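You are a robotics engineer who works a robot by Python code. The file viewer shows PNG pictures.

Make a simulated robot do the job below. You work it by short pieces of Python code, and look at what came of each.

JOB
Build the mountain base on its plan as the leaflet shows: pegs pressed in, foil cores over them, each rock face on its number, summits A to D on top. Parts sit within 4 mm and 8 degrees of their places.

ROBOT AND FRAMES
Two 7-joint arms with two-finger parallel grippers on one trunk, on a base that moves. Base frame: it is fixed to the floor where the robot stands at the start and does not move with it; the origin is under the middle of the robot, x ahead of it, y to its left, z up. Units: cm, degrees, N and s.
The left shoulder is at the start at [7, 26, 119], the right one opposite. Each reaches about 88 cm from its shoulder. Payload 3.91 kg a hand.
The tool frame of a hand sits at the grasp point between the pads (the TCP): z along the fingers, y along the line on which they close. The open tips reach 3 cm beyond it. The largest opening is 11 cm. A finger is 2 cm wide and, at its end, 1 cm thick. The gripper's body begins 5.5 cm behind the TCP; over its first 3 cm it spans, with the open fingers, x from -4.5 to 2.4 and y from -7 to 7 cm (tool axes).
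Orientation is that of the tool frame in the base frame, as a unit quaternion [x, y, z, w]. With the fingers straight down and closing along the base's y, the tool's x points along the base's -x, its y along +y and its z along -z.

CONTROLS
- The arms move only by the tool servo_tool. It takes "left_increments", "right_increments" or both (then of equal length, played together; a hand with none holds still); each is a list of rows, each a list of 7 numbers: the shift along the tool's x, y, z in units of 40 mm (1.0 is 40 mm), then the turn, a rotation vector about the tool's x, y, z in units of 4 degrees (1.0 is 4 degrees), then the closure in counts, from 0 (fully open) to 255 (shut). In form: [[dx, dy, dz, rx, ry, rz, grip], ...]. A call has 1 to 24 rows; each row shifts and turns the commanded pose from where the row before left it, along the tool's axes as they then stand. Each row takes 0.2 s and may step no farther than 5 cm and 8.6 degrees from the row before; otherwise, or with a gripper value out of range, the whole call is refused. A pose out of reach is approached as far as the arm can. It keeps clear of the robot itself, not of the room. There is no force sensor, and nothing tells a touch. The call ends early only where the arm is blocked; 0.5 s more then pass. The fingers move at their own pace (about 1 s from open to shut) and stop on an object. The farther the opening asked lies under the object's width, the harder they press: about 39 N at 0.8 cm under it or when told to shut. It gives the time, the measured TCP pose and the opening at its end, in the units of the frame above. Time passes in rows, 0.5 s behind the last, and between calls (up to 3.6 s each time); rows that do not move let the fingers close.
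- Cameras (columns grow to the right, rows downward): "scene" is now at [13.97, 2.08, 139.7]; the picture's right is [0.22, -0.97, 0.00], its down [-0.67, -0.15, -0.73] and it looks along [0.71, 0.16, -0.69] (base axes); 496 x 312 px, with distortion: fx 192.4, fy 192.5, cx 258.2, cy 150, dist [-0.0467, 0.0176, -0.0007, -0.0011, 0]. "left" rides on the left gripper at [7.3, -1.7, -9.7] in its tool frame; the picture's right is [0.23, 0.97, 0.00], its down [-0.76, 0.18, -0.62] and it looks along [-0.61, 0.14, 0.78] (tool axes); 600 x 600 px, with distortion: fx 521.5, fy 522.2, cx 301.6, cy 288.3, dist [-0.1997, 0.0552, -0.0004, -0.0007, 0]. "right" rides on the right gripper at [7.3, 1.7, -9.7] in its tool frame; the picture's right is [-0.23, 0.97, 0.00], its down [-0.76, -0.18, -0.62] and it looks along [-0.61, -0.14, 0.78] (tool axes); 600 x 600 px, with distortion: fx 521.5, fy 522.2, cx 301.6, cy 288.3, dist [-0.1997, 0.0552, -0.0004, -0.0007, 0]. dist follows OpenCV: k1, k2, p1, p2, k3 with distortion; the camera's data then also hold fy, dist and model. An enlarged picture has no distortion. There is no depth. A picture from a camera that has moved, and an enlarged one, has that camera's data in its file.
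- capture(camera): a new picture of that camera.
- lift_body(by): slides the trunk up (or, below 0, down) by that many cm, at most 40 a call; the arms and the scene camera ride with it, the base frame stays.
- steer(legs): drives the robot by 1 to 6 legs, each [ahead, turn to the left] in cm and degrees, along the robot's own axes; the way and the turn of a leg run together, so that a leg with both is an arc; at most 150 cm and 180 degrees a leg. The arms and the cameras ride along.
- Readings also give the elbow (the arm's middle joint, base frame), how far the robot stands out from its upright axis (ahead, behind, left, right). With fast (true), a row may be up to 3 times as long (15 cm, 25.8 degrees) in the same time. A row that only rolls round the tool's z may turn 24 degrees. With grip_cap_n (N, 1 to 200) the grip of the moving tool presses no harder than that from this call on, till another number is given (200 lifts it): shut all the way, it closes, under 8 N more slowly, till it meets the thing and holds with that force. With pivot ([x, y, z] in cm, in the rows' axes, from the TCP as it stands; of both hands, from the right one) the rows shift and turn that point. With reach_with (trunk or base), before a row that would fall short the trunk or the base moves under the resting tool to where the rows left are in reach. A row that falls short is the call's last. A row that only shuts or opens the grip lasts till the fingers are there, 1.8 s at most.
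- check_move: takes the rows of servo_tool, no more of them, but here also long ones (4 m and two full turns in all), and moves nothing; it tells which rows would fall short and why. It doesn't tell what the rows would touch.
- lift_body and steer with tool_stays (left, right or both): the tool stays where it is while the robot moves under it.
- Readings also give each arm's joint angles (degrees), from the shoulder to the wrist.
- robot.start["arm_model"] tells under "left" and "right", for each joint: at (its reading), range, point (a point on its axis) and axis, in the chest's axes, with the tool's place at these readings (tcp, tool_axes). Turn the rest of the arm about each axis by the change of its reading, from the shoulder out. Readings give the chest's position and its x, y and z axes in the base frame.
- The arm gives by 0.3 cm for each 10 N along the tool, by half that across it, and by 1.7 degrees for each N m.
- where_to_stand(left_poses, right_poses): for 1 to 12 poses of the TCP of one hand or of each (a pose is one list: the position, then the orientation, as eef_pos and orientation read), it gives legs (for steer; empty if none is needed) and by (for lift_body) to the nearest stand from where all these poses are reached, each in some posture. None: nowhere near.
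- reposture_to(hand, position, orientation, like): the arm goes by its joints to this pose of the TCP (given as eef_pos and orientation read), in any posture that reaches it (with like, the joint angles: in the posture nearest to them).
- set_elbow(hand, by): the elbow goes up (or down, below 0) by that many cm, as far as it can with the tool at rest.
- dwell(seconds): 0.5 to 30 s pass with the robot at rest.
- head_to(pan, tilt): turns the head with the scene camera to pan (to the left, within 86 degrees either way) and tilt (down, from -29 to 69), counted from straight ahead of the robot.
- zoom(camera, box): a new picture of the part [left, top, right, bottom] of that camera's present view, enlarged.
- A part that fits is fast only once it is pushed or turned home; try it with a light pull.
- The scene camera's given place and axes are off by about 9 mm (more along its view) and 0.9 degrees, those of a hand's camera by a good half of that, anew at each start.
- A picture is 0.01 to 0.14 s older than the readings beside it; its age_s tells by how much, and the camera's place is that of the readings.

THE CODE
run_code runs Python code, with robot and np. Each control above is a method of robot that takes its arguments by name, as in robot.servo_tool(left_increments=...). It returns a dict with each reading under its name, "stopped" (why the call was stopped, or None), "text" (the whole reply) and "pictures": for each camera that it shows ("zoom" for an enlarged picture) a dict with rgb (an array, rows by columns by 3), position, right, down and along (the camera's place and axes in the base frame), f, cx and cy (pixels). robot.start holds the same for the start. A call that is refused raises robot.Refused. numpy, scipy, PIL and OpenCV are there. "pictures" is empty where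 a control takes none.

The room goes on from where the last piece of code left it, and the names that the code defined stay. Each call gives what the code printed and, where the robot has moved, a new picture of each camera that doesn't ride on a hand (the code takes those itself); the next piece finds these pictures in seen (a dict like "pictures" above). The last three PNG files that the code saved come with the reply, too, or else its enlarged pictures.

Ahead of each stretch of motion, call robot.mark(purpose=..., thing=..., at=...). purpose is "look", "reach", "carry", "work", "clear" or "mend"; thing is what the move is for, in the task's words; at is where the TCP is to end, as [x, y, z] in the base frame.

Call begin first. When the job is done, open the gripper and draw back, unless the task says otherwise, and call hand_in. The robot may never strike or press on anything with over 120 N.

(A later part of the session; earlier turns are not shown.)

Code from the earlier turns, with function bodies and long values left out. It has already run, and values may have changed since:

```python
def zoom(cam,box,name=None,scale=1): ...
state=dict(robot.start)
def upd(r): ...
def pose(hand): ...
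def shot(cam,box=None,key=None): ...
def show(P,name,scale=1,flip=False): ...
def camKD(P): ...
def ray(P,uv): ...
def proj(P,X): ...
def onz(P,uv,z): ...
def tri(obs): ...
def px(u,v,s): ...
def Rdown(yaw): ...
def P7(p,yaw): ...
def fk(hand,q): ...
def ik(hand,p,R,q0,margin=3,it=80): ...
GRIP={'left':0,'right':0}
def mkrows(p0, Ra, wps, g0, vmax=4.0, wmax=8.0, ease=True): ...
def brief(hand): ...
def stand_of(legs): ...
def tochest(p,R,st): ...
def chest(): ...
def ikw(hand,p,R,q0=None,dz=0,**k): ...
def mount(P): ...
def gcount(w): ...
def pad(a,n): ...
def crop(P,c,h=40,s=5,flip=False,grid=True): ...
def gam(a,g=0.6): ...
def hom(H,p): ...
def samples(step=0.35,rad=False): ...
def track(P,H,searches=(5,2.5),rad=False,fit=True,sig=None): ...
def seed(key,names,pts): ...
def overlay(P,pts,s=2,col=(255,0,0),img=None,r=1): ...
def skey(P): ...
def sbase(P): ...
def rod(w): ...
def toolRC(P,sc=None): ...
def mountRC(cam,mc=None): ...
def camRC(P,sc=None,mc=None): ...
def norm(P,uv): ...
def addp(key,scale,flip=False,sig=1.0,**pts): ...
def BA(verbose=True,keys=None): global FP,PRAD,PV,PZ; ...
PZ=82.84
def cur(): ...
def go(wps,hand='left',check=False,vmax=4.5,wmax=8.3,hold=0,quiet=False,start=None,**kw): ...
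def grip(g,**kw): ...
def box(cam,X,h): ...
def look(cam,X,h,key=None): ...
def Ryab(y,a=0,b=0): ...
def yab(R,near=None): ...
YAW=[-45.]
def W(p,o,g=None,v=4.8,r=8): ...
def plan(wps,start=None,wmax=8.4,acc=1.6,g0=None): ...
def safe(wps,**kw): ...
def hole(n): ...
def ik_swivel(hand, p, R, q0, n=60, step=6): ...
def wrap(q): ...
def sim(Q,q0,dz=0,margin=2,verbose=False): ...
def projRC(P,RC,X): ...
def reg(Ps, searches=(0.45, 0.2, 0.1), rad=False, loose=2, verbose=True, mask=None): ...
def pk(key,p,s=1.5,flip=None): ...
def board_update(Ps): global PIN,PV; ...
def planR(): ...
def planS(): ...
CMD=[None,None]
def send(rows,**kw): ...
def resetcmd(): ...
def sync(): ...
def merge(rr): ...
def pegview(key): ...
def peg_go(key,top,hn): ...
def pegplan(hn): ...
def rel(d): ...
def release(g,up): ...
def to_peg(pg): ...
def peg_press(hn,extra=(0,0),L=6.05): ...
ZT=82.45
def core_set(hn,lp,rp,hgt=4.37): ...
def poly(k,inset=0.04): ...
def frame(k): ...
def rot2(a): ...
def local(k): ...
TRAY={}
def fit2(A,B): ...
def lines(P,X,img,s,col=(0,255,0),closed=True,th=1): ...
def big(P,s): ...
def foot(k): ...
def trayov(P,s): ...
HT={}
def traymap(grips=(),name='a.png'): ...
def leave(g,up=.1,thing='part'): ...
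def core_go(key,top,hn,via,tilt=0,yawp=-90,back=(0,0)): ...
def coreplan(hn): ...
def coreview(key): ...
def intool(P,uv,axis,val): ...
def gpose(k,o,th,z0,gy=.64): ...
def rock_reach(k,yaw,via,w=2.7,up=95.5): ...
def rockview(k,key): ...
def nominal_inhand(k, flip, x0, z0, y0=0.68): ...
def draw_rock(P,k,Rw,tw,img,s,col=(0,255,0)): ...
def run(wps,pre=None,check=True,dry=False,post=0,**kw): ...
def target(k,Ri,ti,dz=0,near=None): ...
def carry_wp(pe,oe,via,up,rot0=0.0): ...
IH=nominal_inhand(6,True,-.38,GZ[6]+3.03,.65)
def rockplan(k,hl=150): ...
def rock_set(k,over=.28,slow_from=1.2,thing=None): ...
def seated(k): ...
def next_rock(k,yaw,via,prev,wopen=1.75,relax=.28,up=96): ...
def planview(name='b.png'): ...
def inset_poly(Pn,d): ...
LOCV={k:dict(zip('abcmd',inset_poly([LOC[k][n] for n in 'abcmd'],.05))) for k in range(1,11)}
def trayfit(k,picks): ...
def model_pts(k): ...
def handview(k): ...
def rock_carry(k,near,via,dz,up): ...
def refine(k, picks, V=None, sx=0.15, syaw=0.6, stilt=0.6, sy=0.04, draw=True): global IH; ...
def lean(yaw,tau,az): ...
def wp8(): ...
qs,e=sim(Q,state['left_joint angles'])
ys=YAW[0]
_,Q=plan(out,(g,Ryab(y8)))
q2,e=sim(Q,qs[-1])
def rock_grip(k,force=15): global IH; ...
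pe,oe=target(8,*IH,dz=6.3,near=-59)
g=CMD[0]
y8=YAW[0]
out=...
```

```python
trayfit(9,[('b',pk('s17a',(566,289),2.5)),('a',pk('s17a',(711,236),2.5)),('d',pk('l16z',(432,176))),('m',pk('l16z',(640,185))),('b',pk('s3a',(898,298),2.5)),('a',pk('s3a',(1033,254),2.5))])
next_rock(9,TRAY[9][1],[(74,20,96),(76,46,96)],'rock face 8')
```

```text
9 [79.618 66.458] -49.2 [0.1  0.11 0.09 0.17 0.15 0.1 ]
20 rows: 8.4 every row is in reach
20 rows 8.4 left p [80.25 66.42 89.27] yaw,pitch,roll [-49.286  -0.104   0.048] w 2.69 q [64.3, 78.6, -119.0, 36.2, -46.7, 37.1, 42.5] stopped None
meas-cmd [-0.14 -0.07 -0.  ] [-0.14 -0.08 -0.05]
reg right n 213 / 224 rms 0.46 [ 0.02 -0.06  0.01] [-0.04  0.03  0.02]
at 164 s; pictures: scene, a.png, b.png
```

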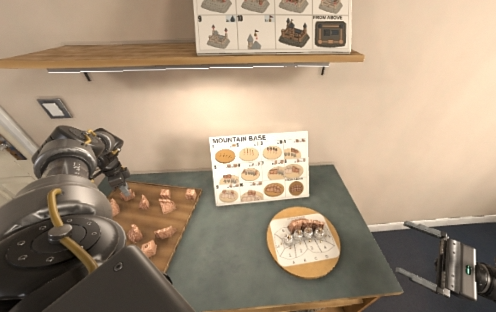

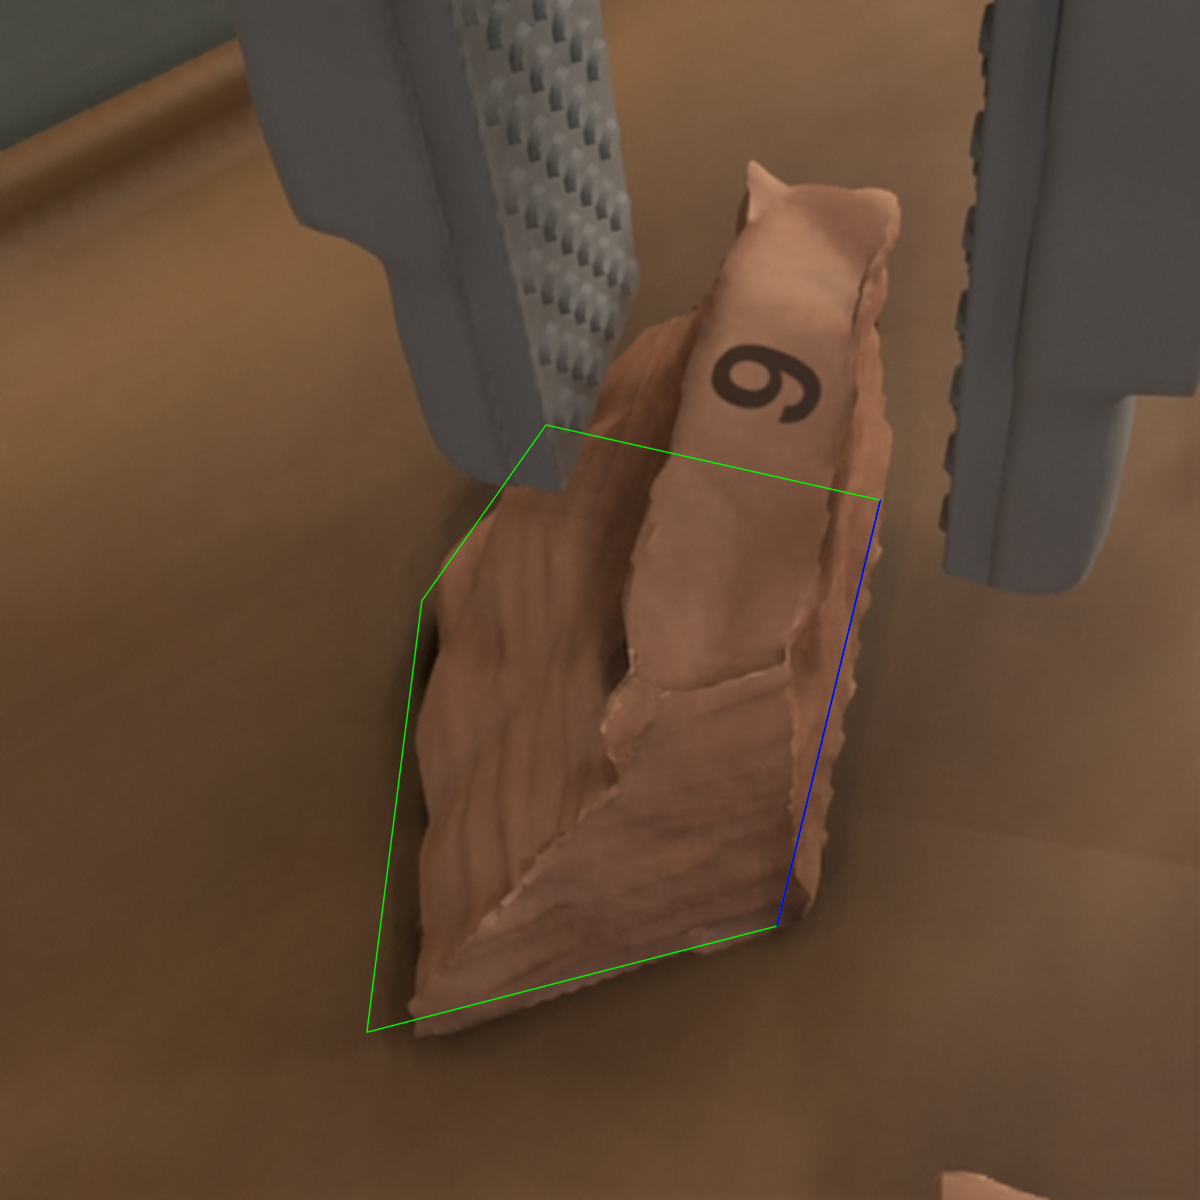

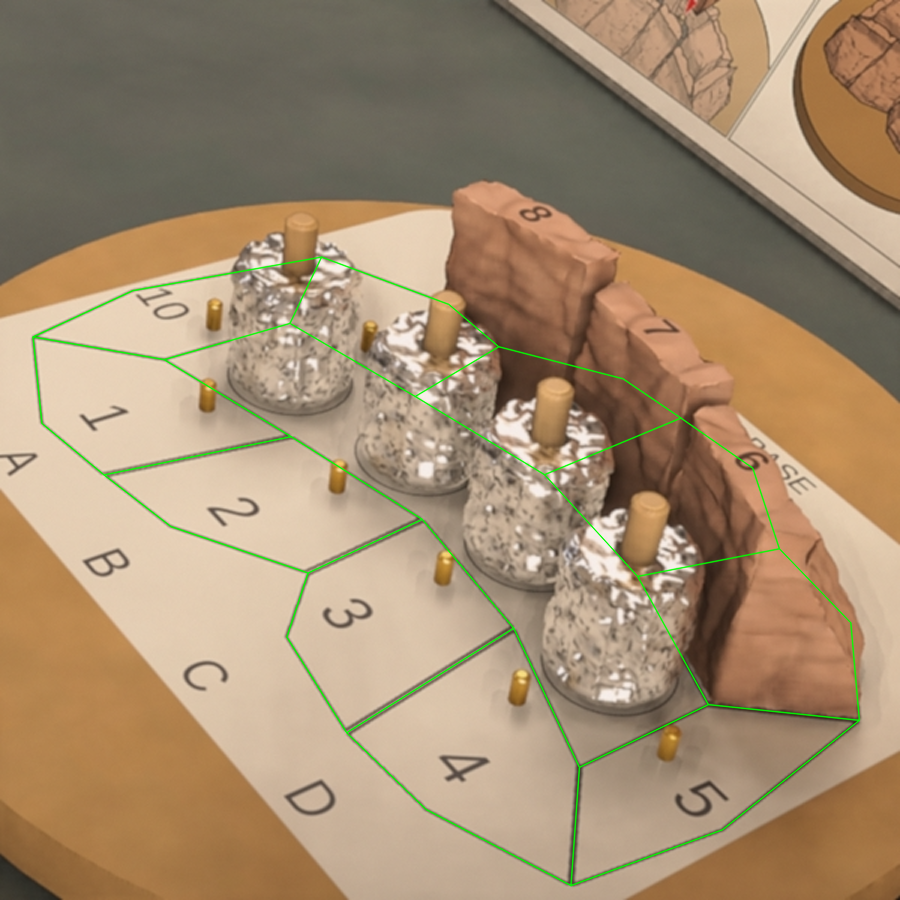

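```python
trayfit(9,[('b',pk('g9',(804,920),2)),('c',pk('g9',(405,1038),2)),('a',pk('g9',(893,490),2)),('d',pk('l16z',(432,176)))])
rock_grip(9)
rock_carry(9,-58,[(76,46),(73.5,20)],6.5,97)
```

```text
9 [79.553 66.274] -46.8 [0.03 0.04 0.11 0.05]
offset local [0.11 0.  ] dz 0.0 yaw 2.5
left p [80.27 66.4  89.29] yaw,pitch,roll [-49.286  -0.056   0.152] w 1.24 q [64.4, 78.9, -118.7, 36.6, -46.9, 36.6, 42.5] stopped None
18 rows: 8.4 every row is in reach
18 rows 8.4 left p [72.41 -4.46 97.12] yaw,pitch,roll [-58.154   0.056   0.1  ] w 1.23 q [92.8, 25.0, -110.7, 104.4, -70.6, -2.2, 138.0] stopped None
meas-cmd [-0.02 -0.11  0.06] [ 0.06 -0.05  0.19]
reg left n 364 / 374 rms 0.46 [ 0.   -0.06 -0.04] [0.   0.07 0.  ]
reg right n 226 / 240 rms 0.49 [ 0.01 -0.01 -0.06] [-0.02  0.03  0.02]
reg scene n 229 / 234 rms 0.31 [ 0.01 -0.01 -0.02] [-0.    0.04  0.01]
rock - place [-0.   -0.03  6.57] rot [ 0.07 -0.1   0.14]
at 170 s; pictures: scene, a.png, b.png, c.png
```

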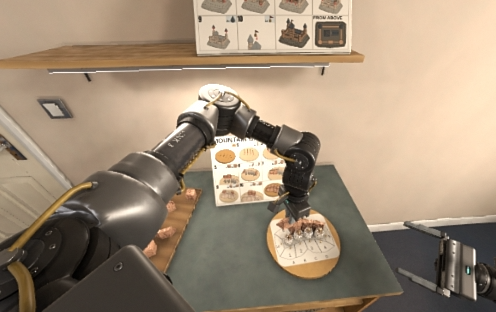

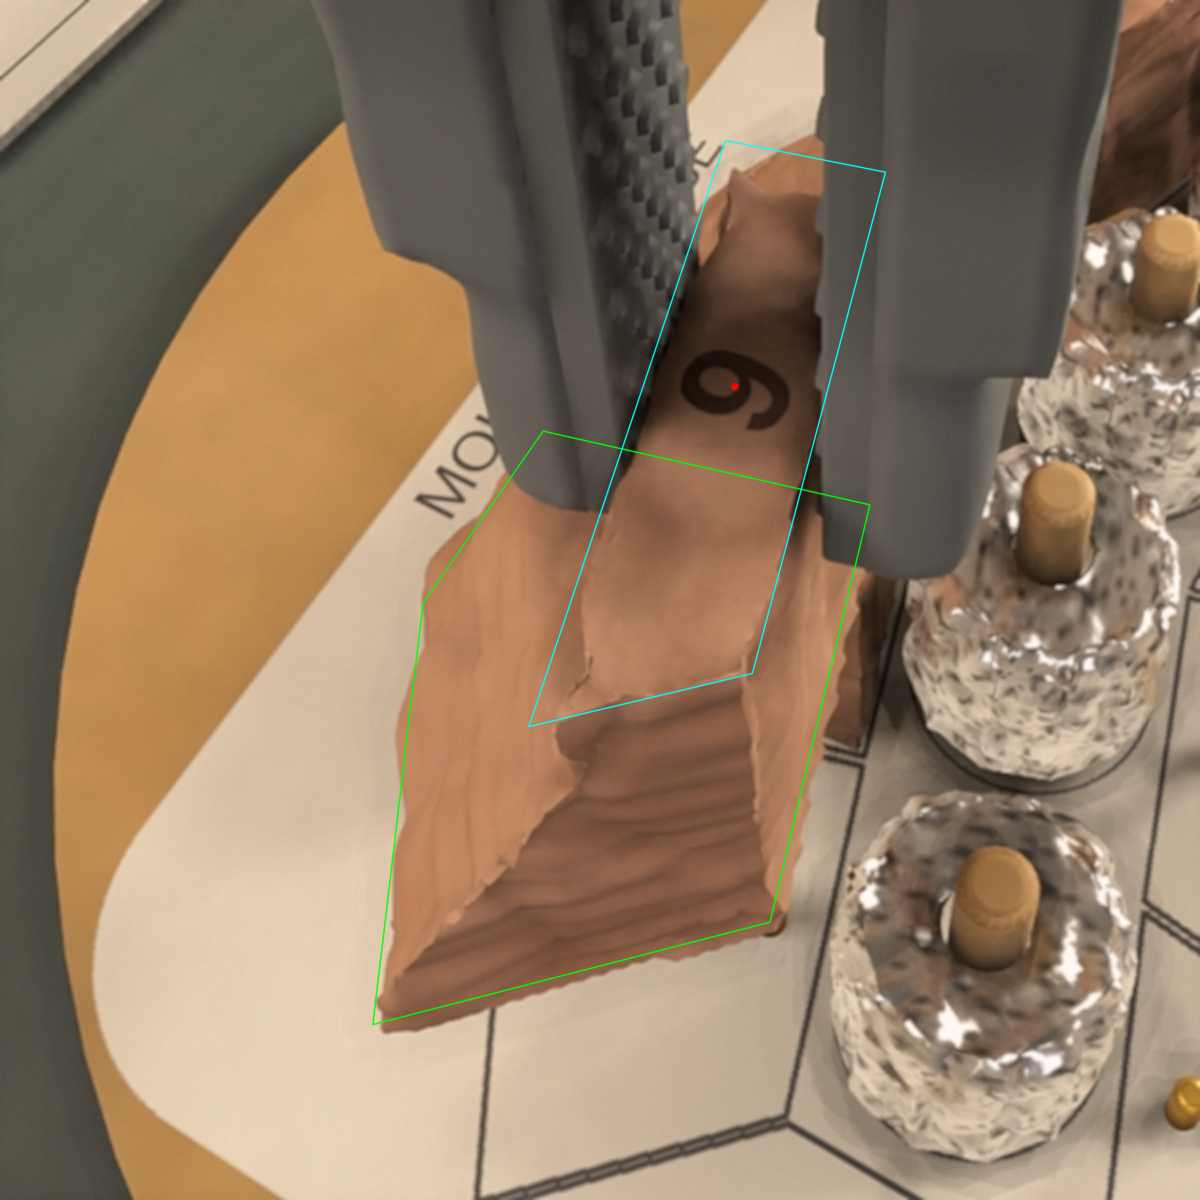

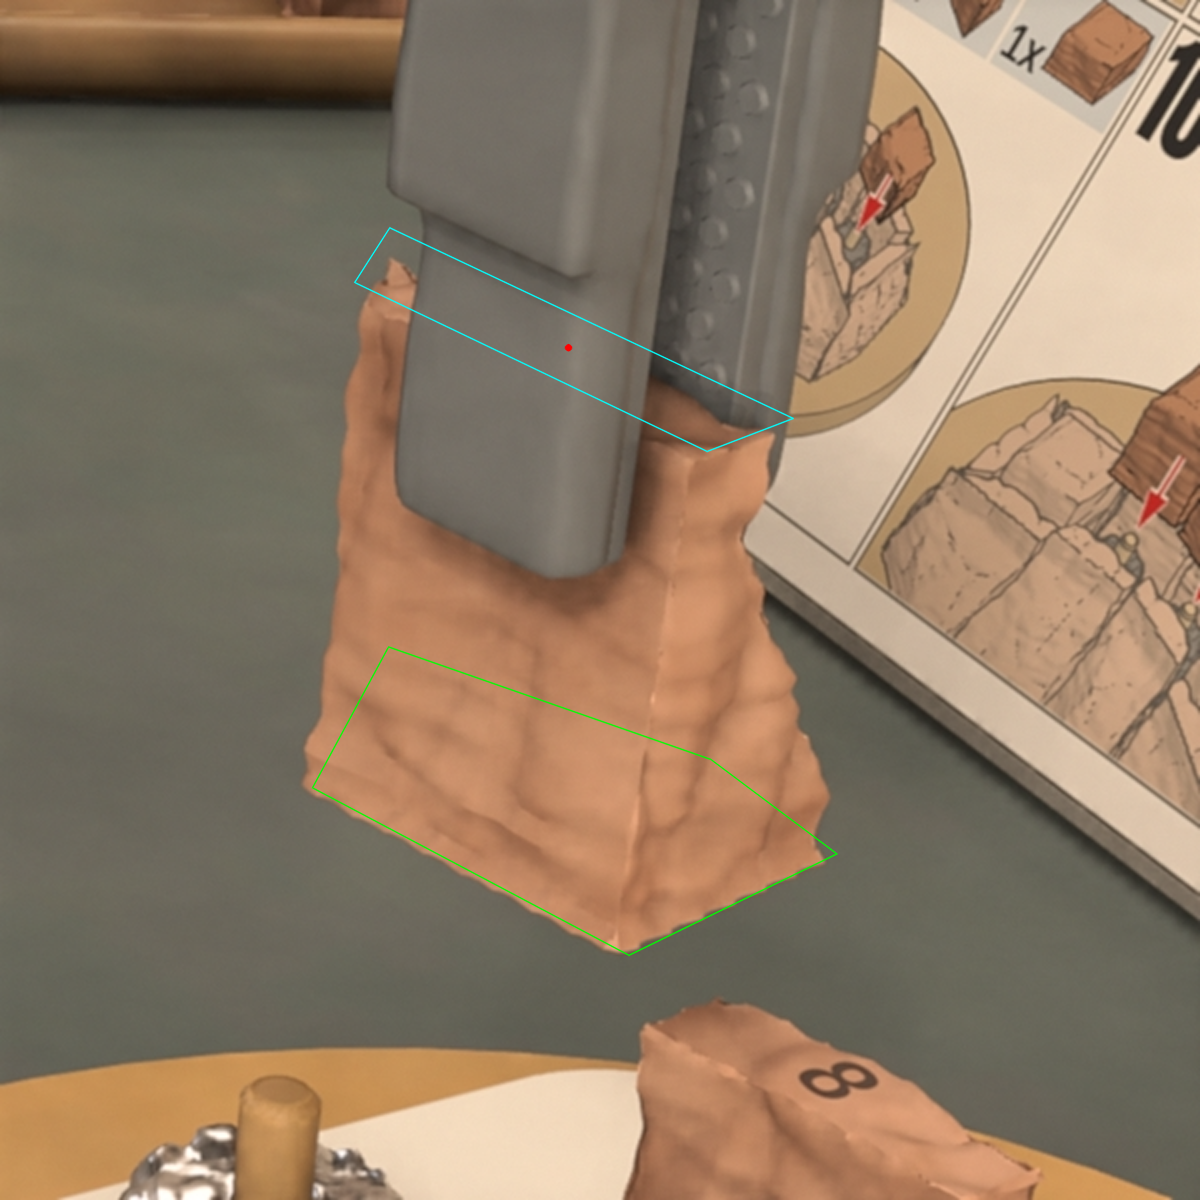

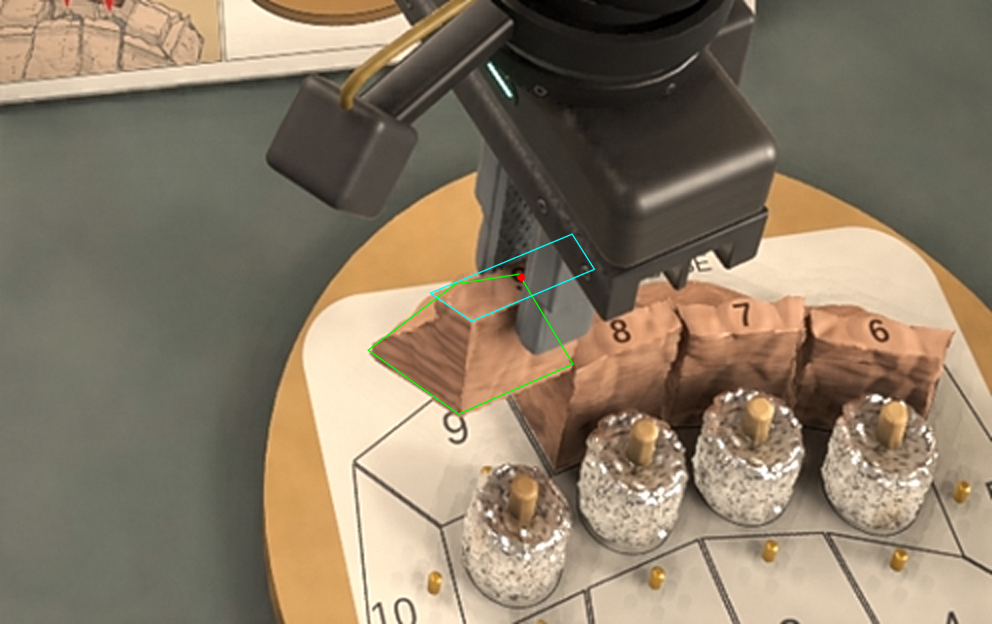

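```python
refine(9,[('b',pk('pl',(782,930),2)),('c',pk('pl',(381,1032),2)),('ab',pk('pl',(862,580),2)),('cm',pk('pl',(422,640),2)),('b',pk('pr',(304,786),2)),('a',pk('pr',(620,953),2)),('d',pk('pr',(826,858),2)),('b',pk('ps',(461,415),2)),('c',pk('ps',(371,352),2))],stilt=1.0)
rock_set(9)
```

```text
refine rot [-0.88  0.11  0.07] shift [-0.01 -0.02  0.02] res [-0.02 -0.04  0.02 -0.01  0.01  0.05  0.01 -0.    0.02  0.01  0.03 -0.01 -0.04  0.03 -0.07  0.02]
corr [ 0.    0.02 -6.59] [ 0.3  -0.7  -0.22]
7 rows 8.4 left p [72.36 -4.45 90.57] yaw,pitch,roll [-58.667  -0.219   0.78 ] w 1.23 q [85.3, 23.5, -112.9, 98.2, -66.4, -8.4, 133.0] stopped None
reg left n 265 / 272 rms 0.42 [ 0.09 -0.09 -0.07] [-0.06  0.04  0.03]
rock - place [ 0.03 -0.06 -0.01] rot [-0.17 -0.06 -0.25] lag [ 0.02 -0.06  0.33]
reg right n 222 / 233 rms 0.54 [ 0.04 -0.01 -0.05] [ 0.01 -0.01 -0.07]
at 172 s; pictures: scene, a.png, b.png
```

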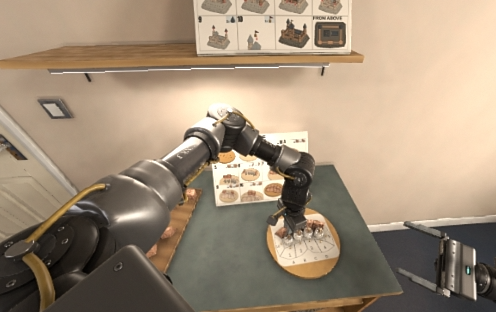

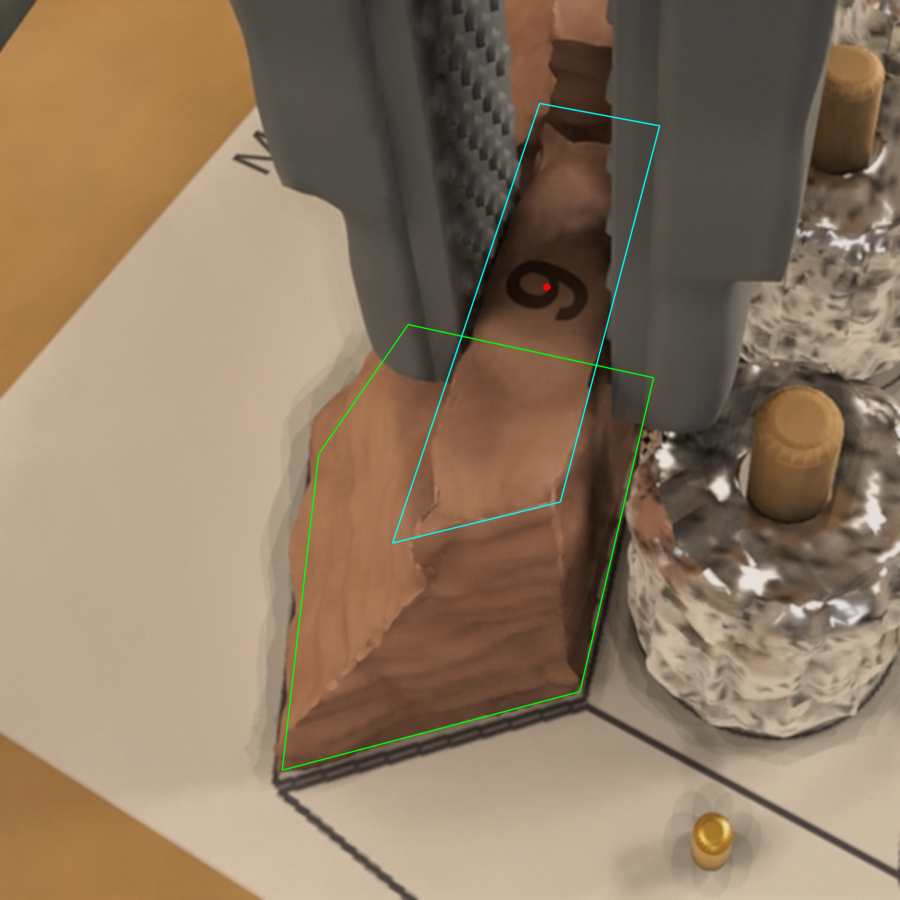

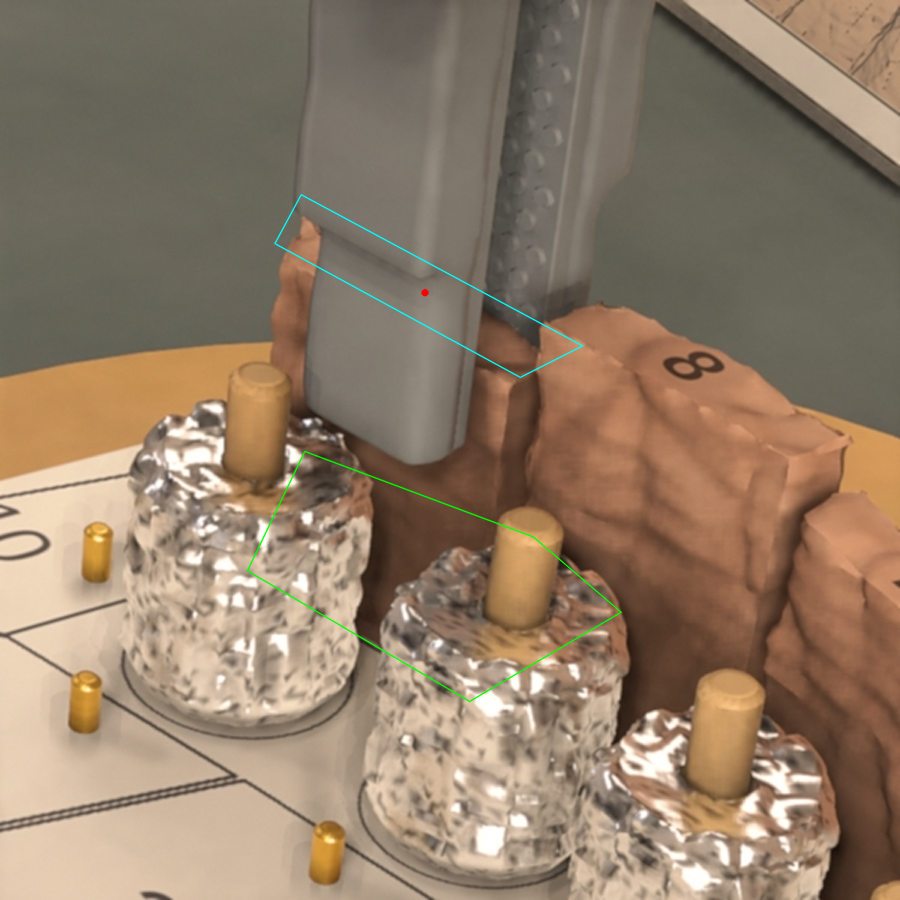

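```python
trayfit(10,[('b',pk('s2t',(662,603),2.5)),('a',pk('s2t',(762,575),2.5)),('d',pk('s2t',(829,505),2.5)),('b',pk('s0b',(578,220),2)),('a',pk('s0b',(665,203),2)),('b',pk('r17_1',(181,398),1))])
next_rock(10,TRAY[10][1]-180,[(73,20,96)],'rock face 9')
```

```text
10 [65.354 40.891] -60.8 [0.04 0.11 0.09 0.17 0.09 0.12]
24 rows: 9.5 every row is in reach
24 rows 9.5 left p [65.78 41.46 88.99] yaw,pitch,roll [118.918  -0.197   0.116] w 2.8 q [88.9, 96.8, -128.2, 117.0, -54.0, -16.5, -108.5] stopped None
meas-cmd [ 0.06 -0.08 -0.01] [ 0.13  0.14 -0.29]
reg right n 210 / 221 rms 0.47 [0.04 0.09 0.02] [-0.07  0.01 -0.  ]
at 178 s; pictures: scene, a.png, b.png
```

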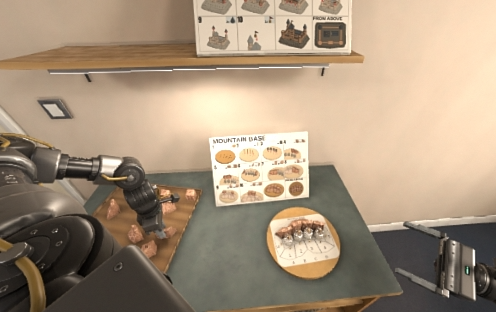

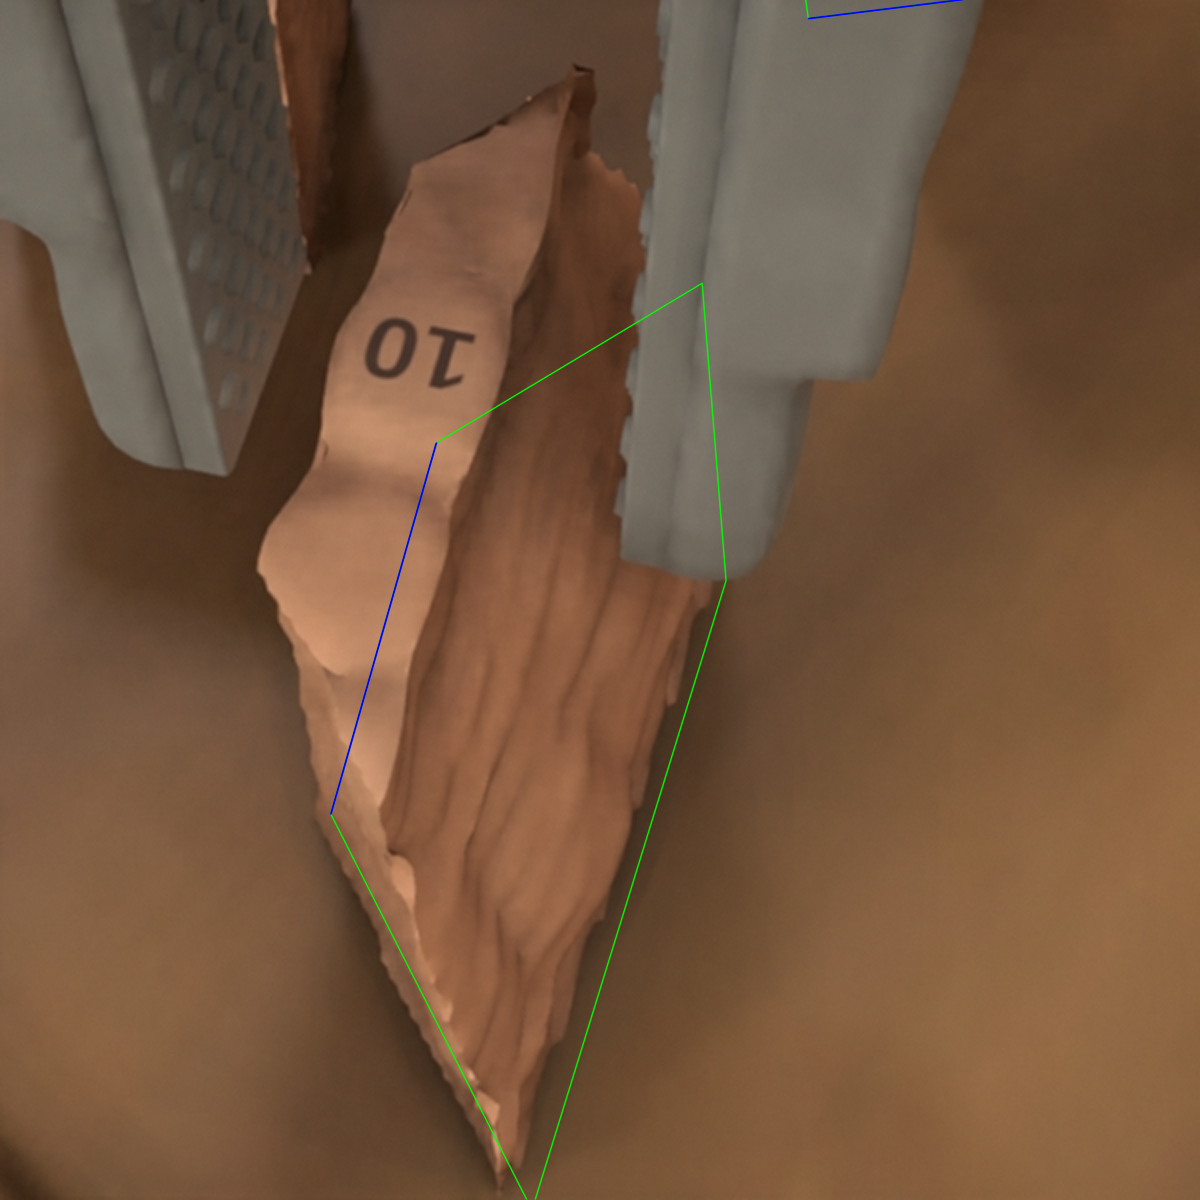

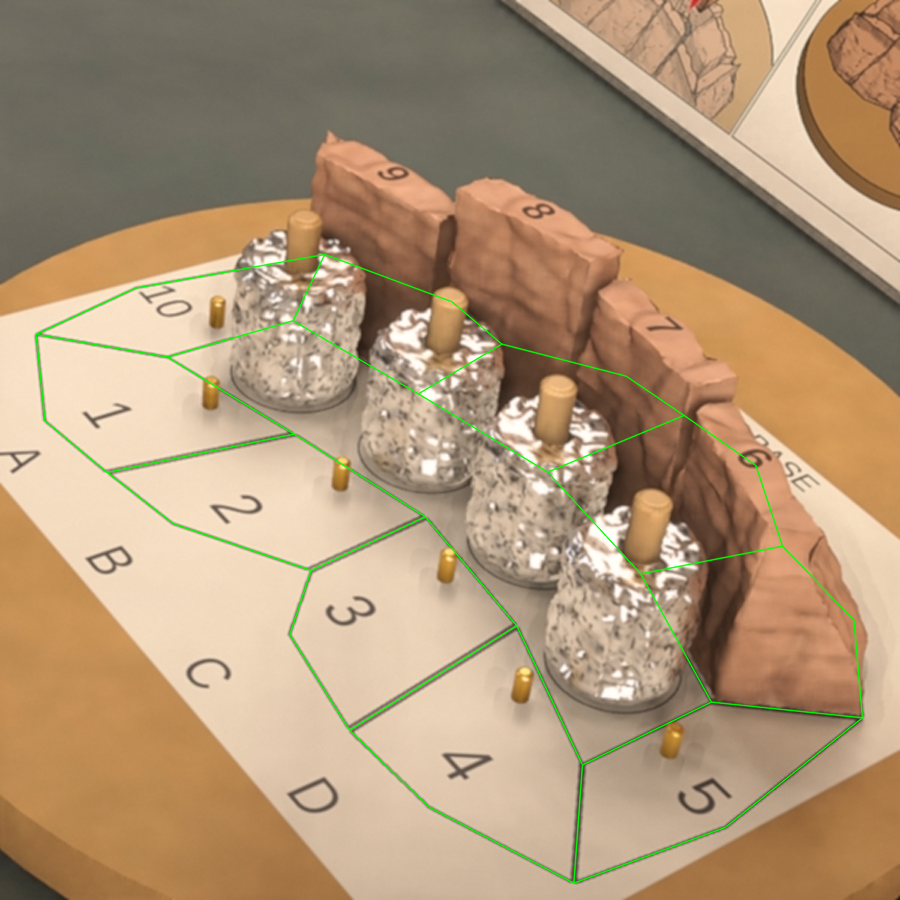

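```python
def trayfit(k,picks):
    o,th,e=fit2([np.array([0,.65]) if n=='L' else LOCV[k][n] for n,_ in picks],[onz(*p,ZT+(HT[k] if n=='L' else 0))[:2] for n,p in picks]);TRAY[k]=(o,th);print(k,o,round(th,1),e.round(2))
trayfit(10,[('a',pk('g10',(318,812),2)),('d',pk('g10',(503,1190),2)),('L',pk('g10',(419,353),2)),('b',pk('s2t',(662,603),2.5))])
rock_grip(10)
rock_carry(10,-163,[(72,22)],5.6,96)
```

```text
10 [65.282 40.828] -62.3 [0.01 0.05 0.07 0.06]
offset local [-0.06 -0.09] dz 0.01 yaw -1.3
left p [65.81 41.46 88.97] yaw,pitch,roll [118.918  -0.197   0.116] w 1.24 q [88.9, 96.7, -128.2, 116.9, -54.0, -16.5, -108.5] stopped None
12 rows: 8.4 every row is in reach
12 rows 8.4 left p [68.36 -2.63 95.95] yaw,pitch,roll [-163.092   -0.034    0.227] w 1.24 q [91.1, 26.0, -110.9, 113.8, -70.8, -7.4, 41.0] stopped None
meas-cmd [ 0.01 -0.14  0.01] [-0.15 -0.02  0.31]
reg left n 179 / 192 rms 0.48 [-0.09  0.15 -0.03] [-0.01  0.09 -0.03]
reg right n 204 / 219 rms 0.46 [ 0.04  0.07 -0.  ] [-0.04 -0.07 -0.04]
reg scene n 200 / 205 rms 0.26 [ 0.   -0.   -0.03] [0.02 0.03 0.  ]
rock - place [-0.01 -0.07  5.59] rot [-0.24  0.13  0.28]
at 182 s; pictures: scene, a.png, b.png, c.png
```

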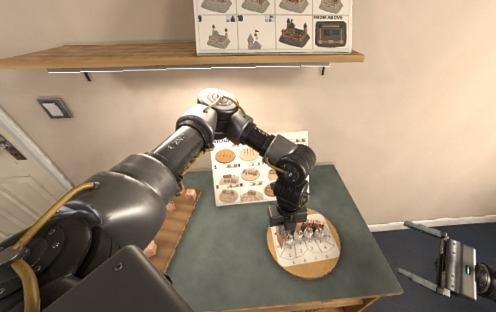

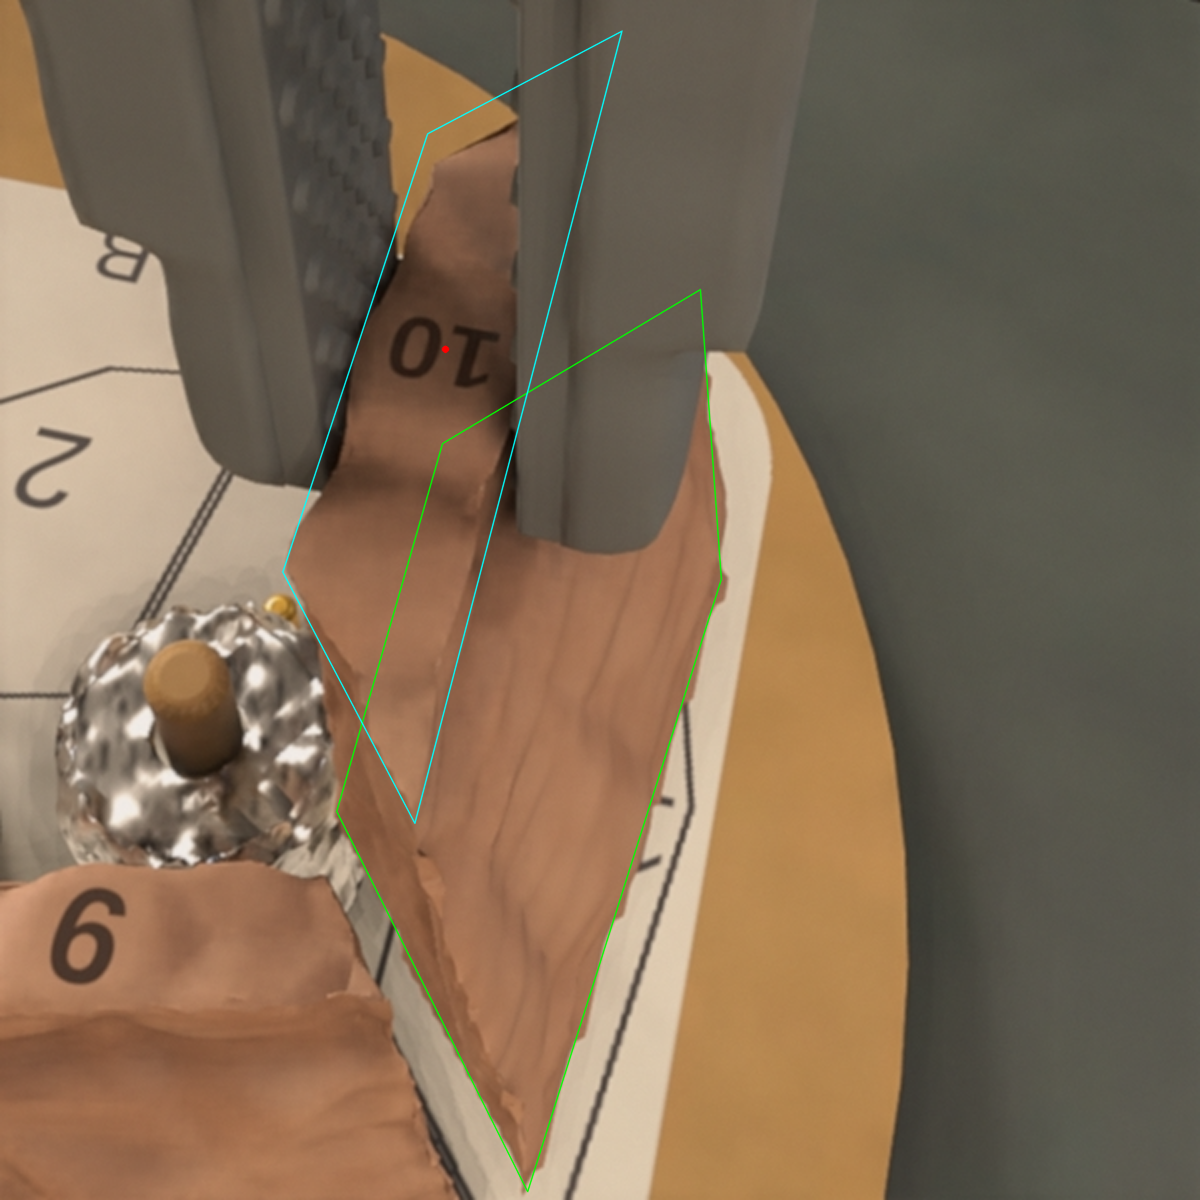

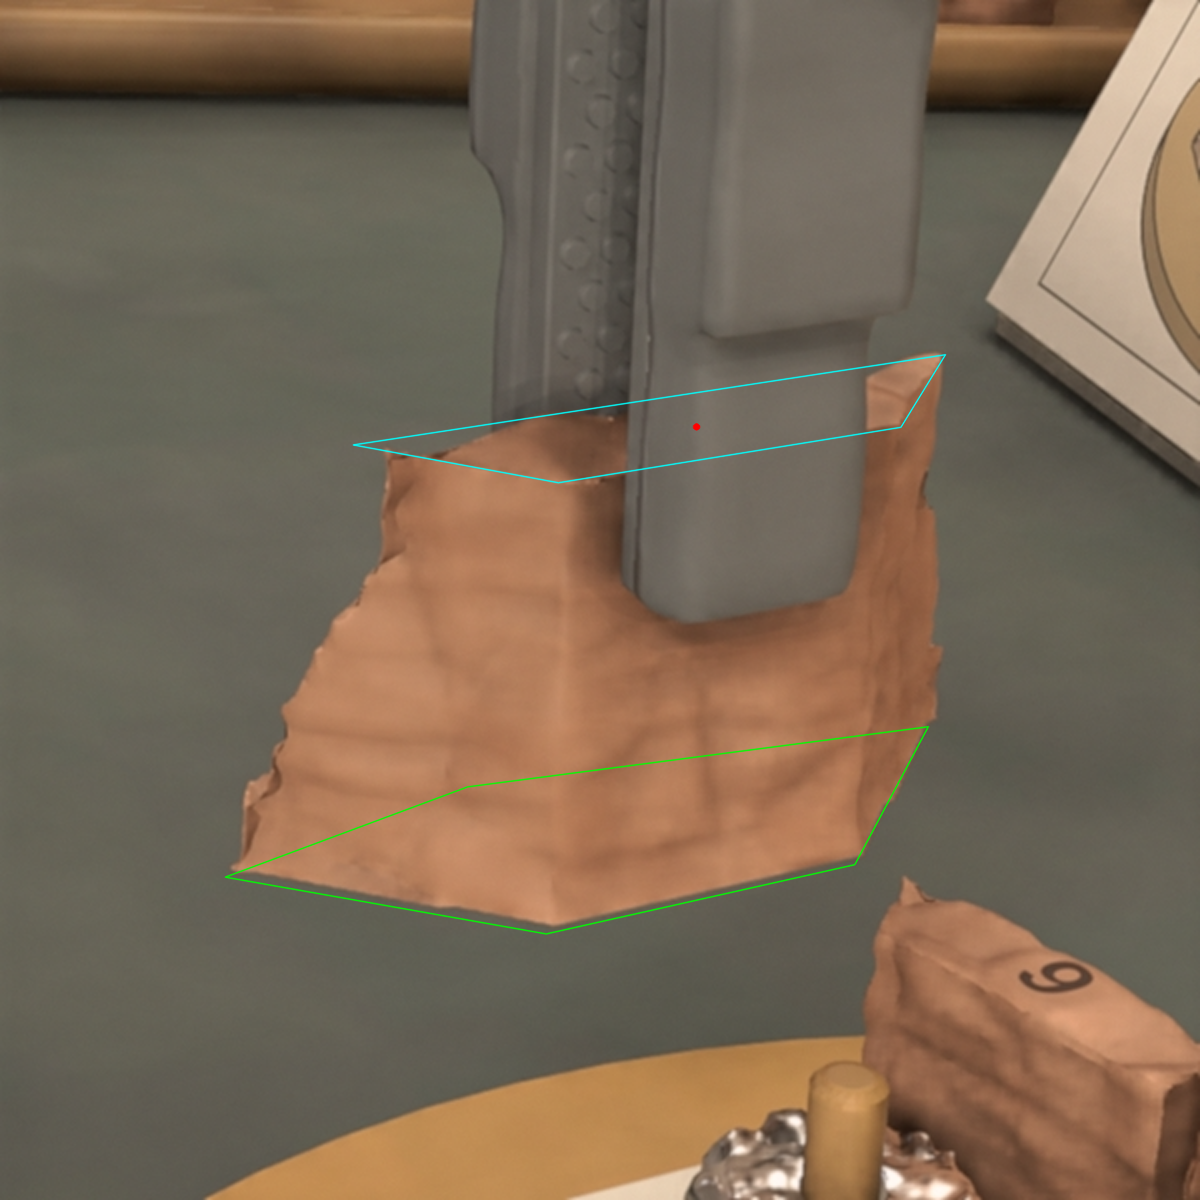

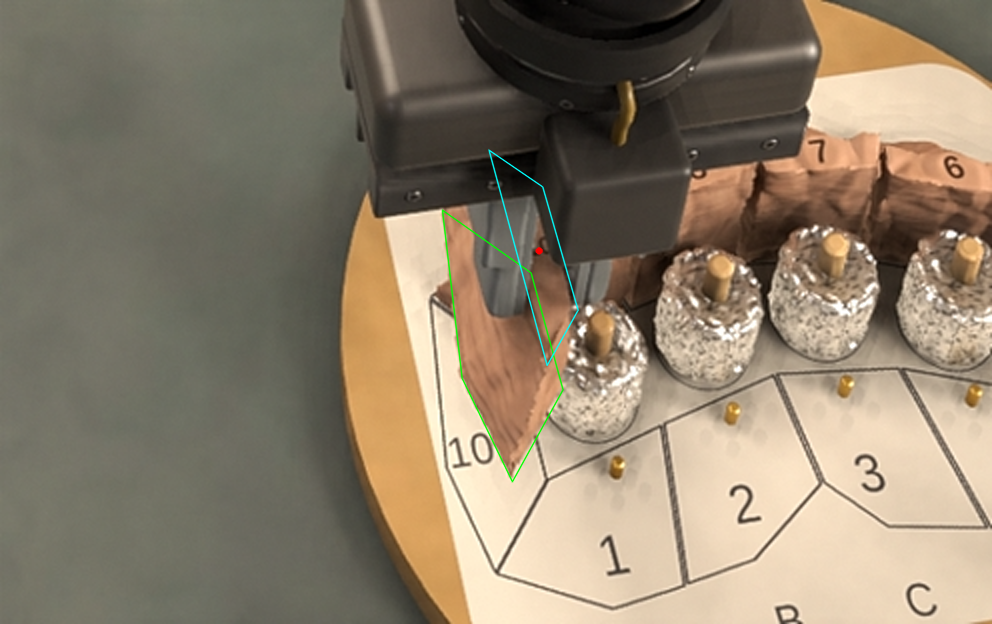

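```python
refine(10,[('a',pk('pl',(335,814),2)),('d',pk('pl',(526,1192),2)),('m',pk('pl',(727,580),2)),('dm',pk('pl',(622,915),2)),('c',pk('pr',(232,869),2)),('b',pk('pr',(553,925),2)),('a',pk('pr',(860,856),2)),('d',pk('pr',(935,718),2)),('c',pk('ps',(513,478),2)),('m',pk('ps',(460,375),2))],stilt=1.0)
rock_set(10)
trayfit(5,[('c',pk('l2z',(174,683),2)),('c',pk('s1a',(619,476),2.5)),('d',pk('l2',(193,466),1)),('d',pk('l17z',(566,235))),('L',pk('l2',(233,370),1))])
g=gpose(5,*TRAY[5],ZT)
for yaw in (TRAY[5][1]-360,TRAY[5][1]-180,TRAY[5][1]):
    q,e=ikw('left',g,Ryab(-90),[90,120,-130,85,-52,5,0]);print(yaw,'q7 ~',q[6]+yaw+90)
g=gpose(5,*frame(5),PZ);q,e=ikw('left',g,Ryab(-90),[86,5,-116,65,-63,5,95]);print(q,[q[6]+y+90 for y in (-163.3,-343.3)])
```

```text
refine rot [ 0.15 -0.09  0.09] shift [0.05 0.   0.06] res [ 0.    0.01  0.02  0.04 -0.04  0.02 -0.04 -0.02  0.01 -0.02  0.01 -0.01  0.01 -0.03  0.01 -0.04  0.02  0.03 -0.01]
corr [-0.05  0.04 -5.65] [ 0.06 -0.09 -0.36]
6 rows 8.4 left p [68.23 -2.71 90.27] yaw,pitch,roll [-163.675    0.081    0.243] w 1.24 q [84.2, 25.1, -113.0, 107.7, -67.0, -12.7, 35.1] stopped None
reg left n 78 / 85 rms 0.39 [-0.12  0.26 -0.05] [0.   0.11 0.  ]
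rock - place [ 0.01 -0.05 -0.05] rot [-0.13  0.07 -0.26] lag [ 0.03 -0.05  0.2 ]
reg right n 187 / 202 rms 0.48 [ 0.05  0.02 -0.07] [-0.06  0.04 -0.02]
5 [56.35  66.168] 88.2 [0.03 0.09 0.13 0.09 0.1 ]
-271.83767921745647 q7 ~ -188.22568872303736
-91.83767921745648 q7 ~ -8.22568872303735
88.16232078254352 q7 ~ 171.77431127696264
[  85.413    0.64  -115.586   66.086  -64.584    5.875   95.528] [np.float64(22.228282994257384), np.float64(-157.77171700574263)]
at 183 s; pictures: scene, a.png, b.png
```

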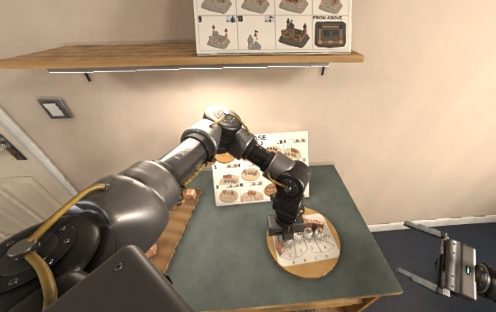

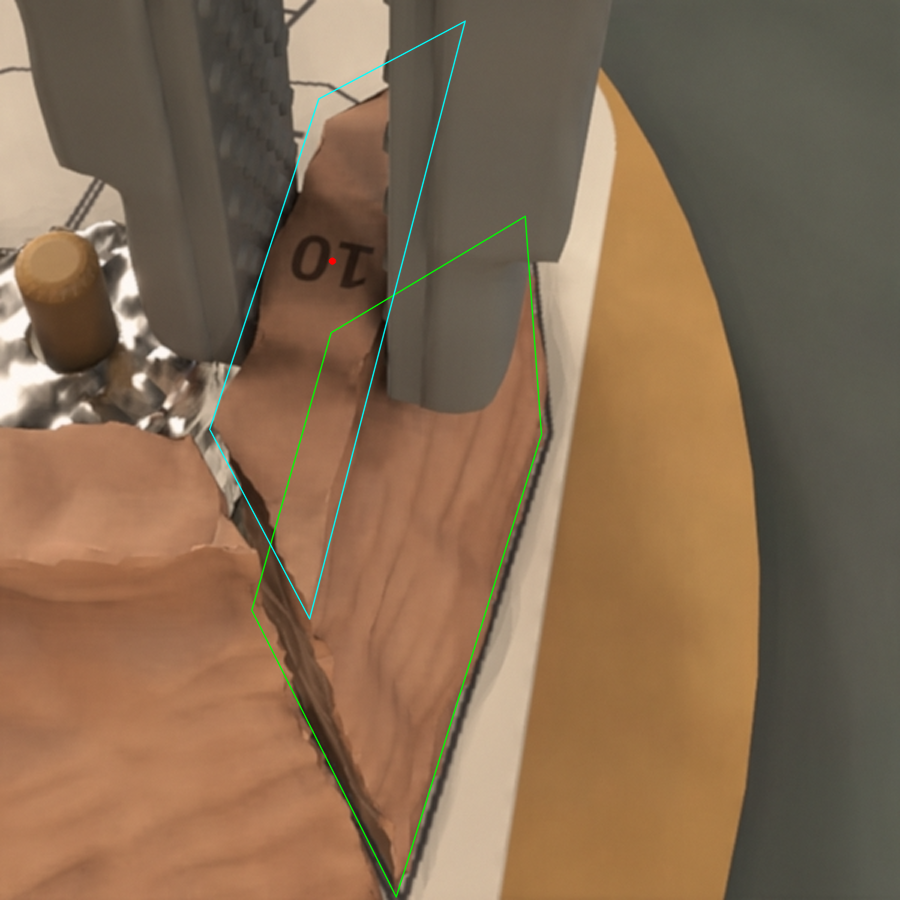

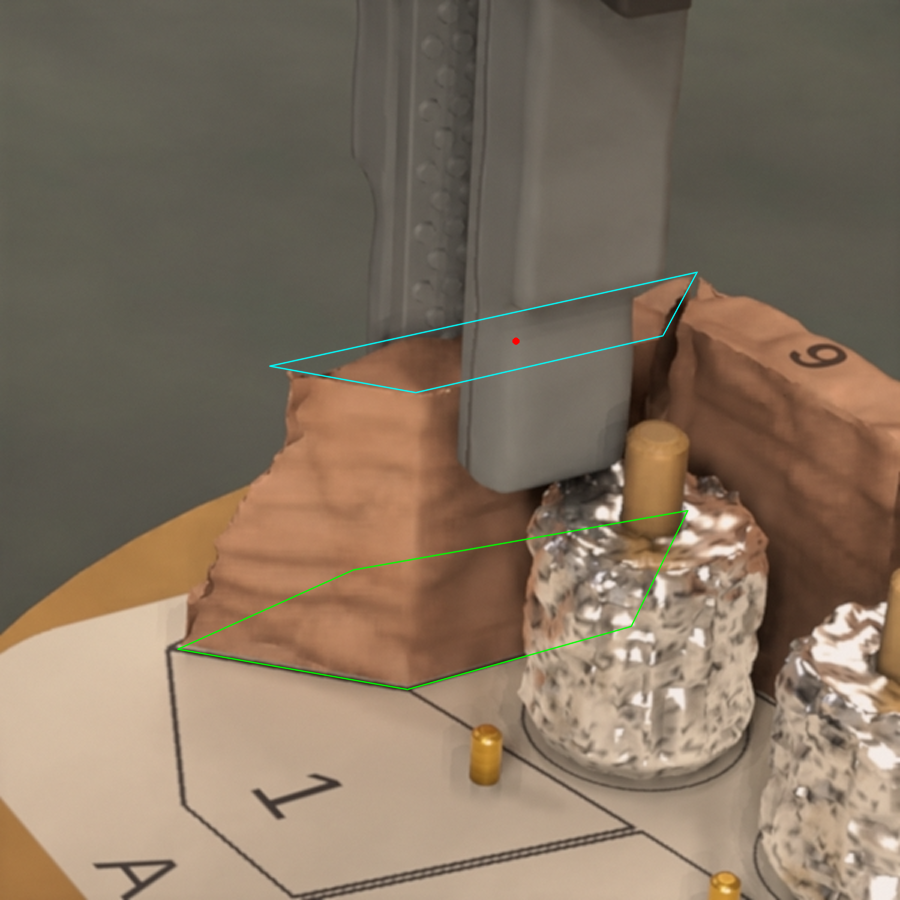

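```python
next_rock(5,TRAY[5][1]-180,[(73,20,96),(67,47,96)],'rock face 10',relax=.2)
```

```text
20 rows: 8.4 every row is in reach
20 rows 8.4 left p [55.74 66.51 88.95] yaw,pitch,roll [-92.269   0.079  -0.083] w 2.75 q [91.0, 123.1, -125.3, 85.8, -55.7, 1.7, -11.0] stopped None
meas-cmd [ 0.02 -0.06 -0.01] [ 0.08  0.09 -0.39]
reg right n 181 / 194 rms 0.51 [ 0.06  0.03 -0.03] [-0.04  0.03 -0.01]
at 189 s; pictures: scene, a.png, b.png
```

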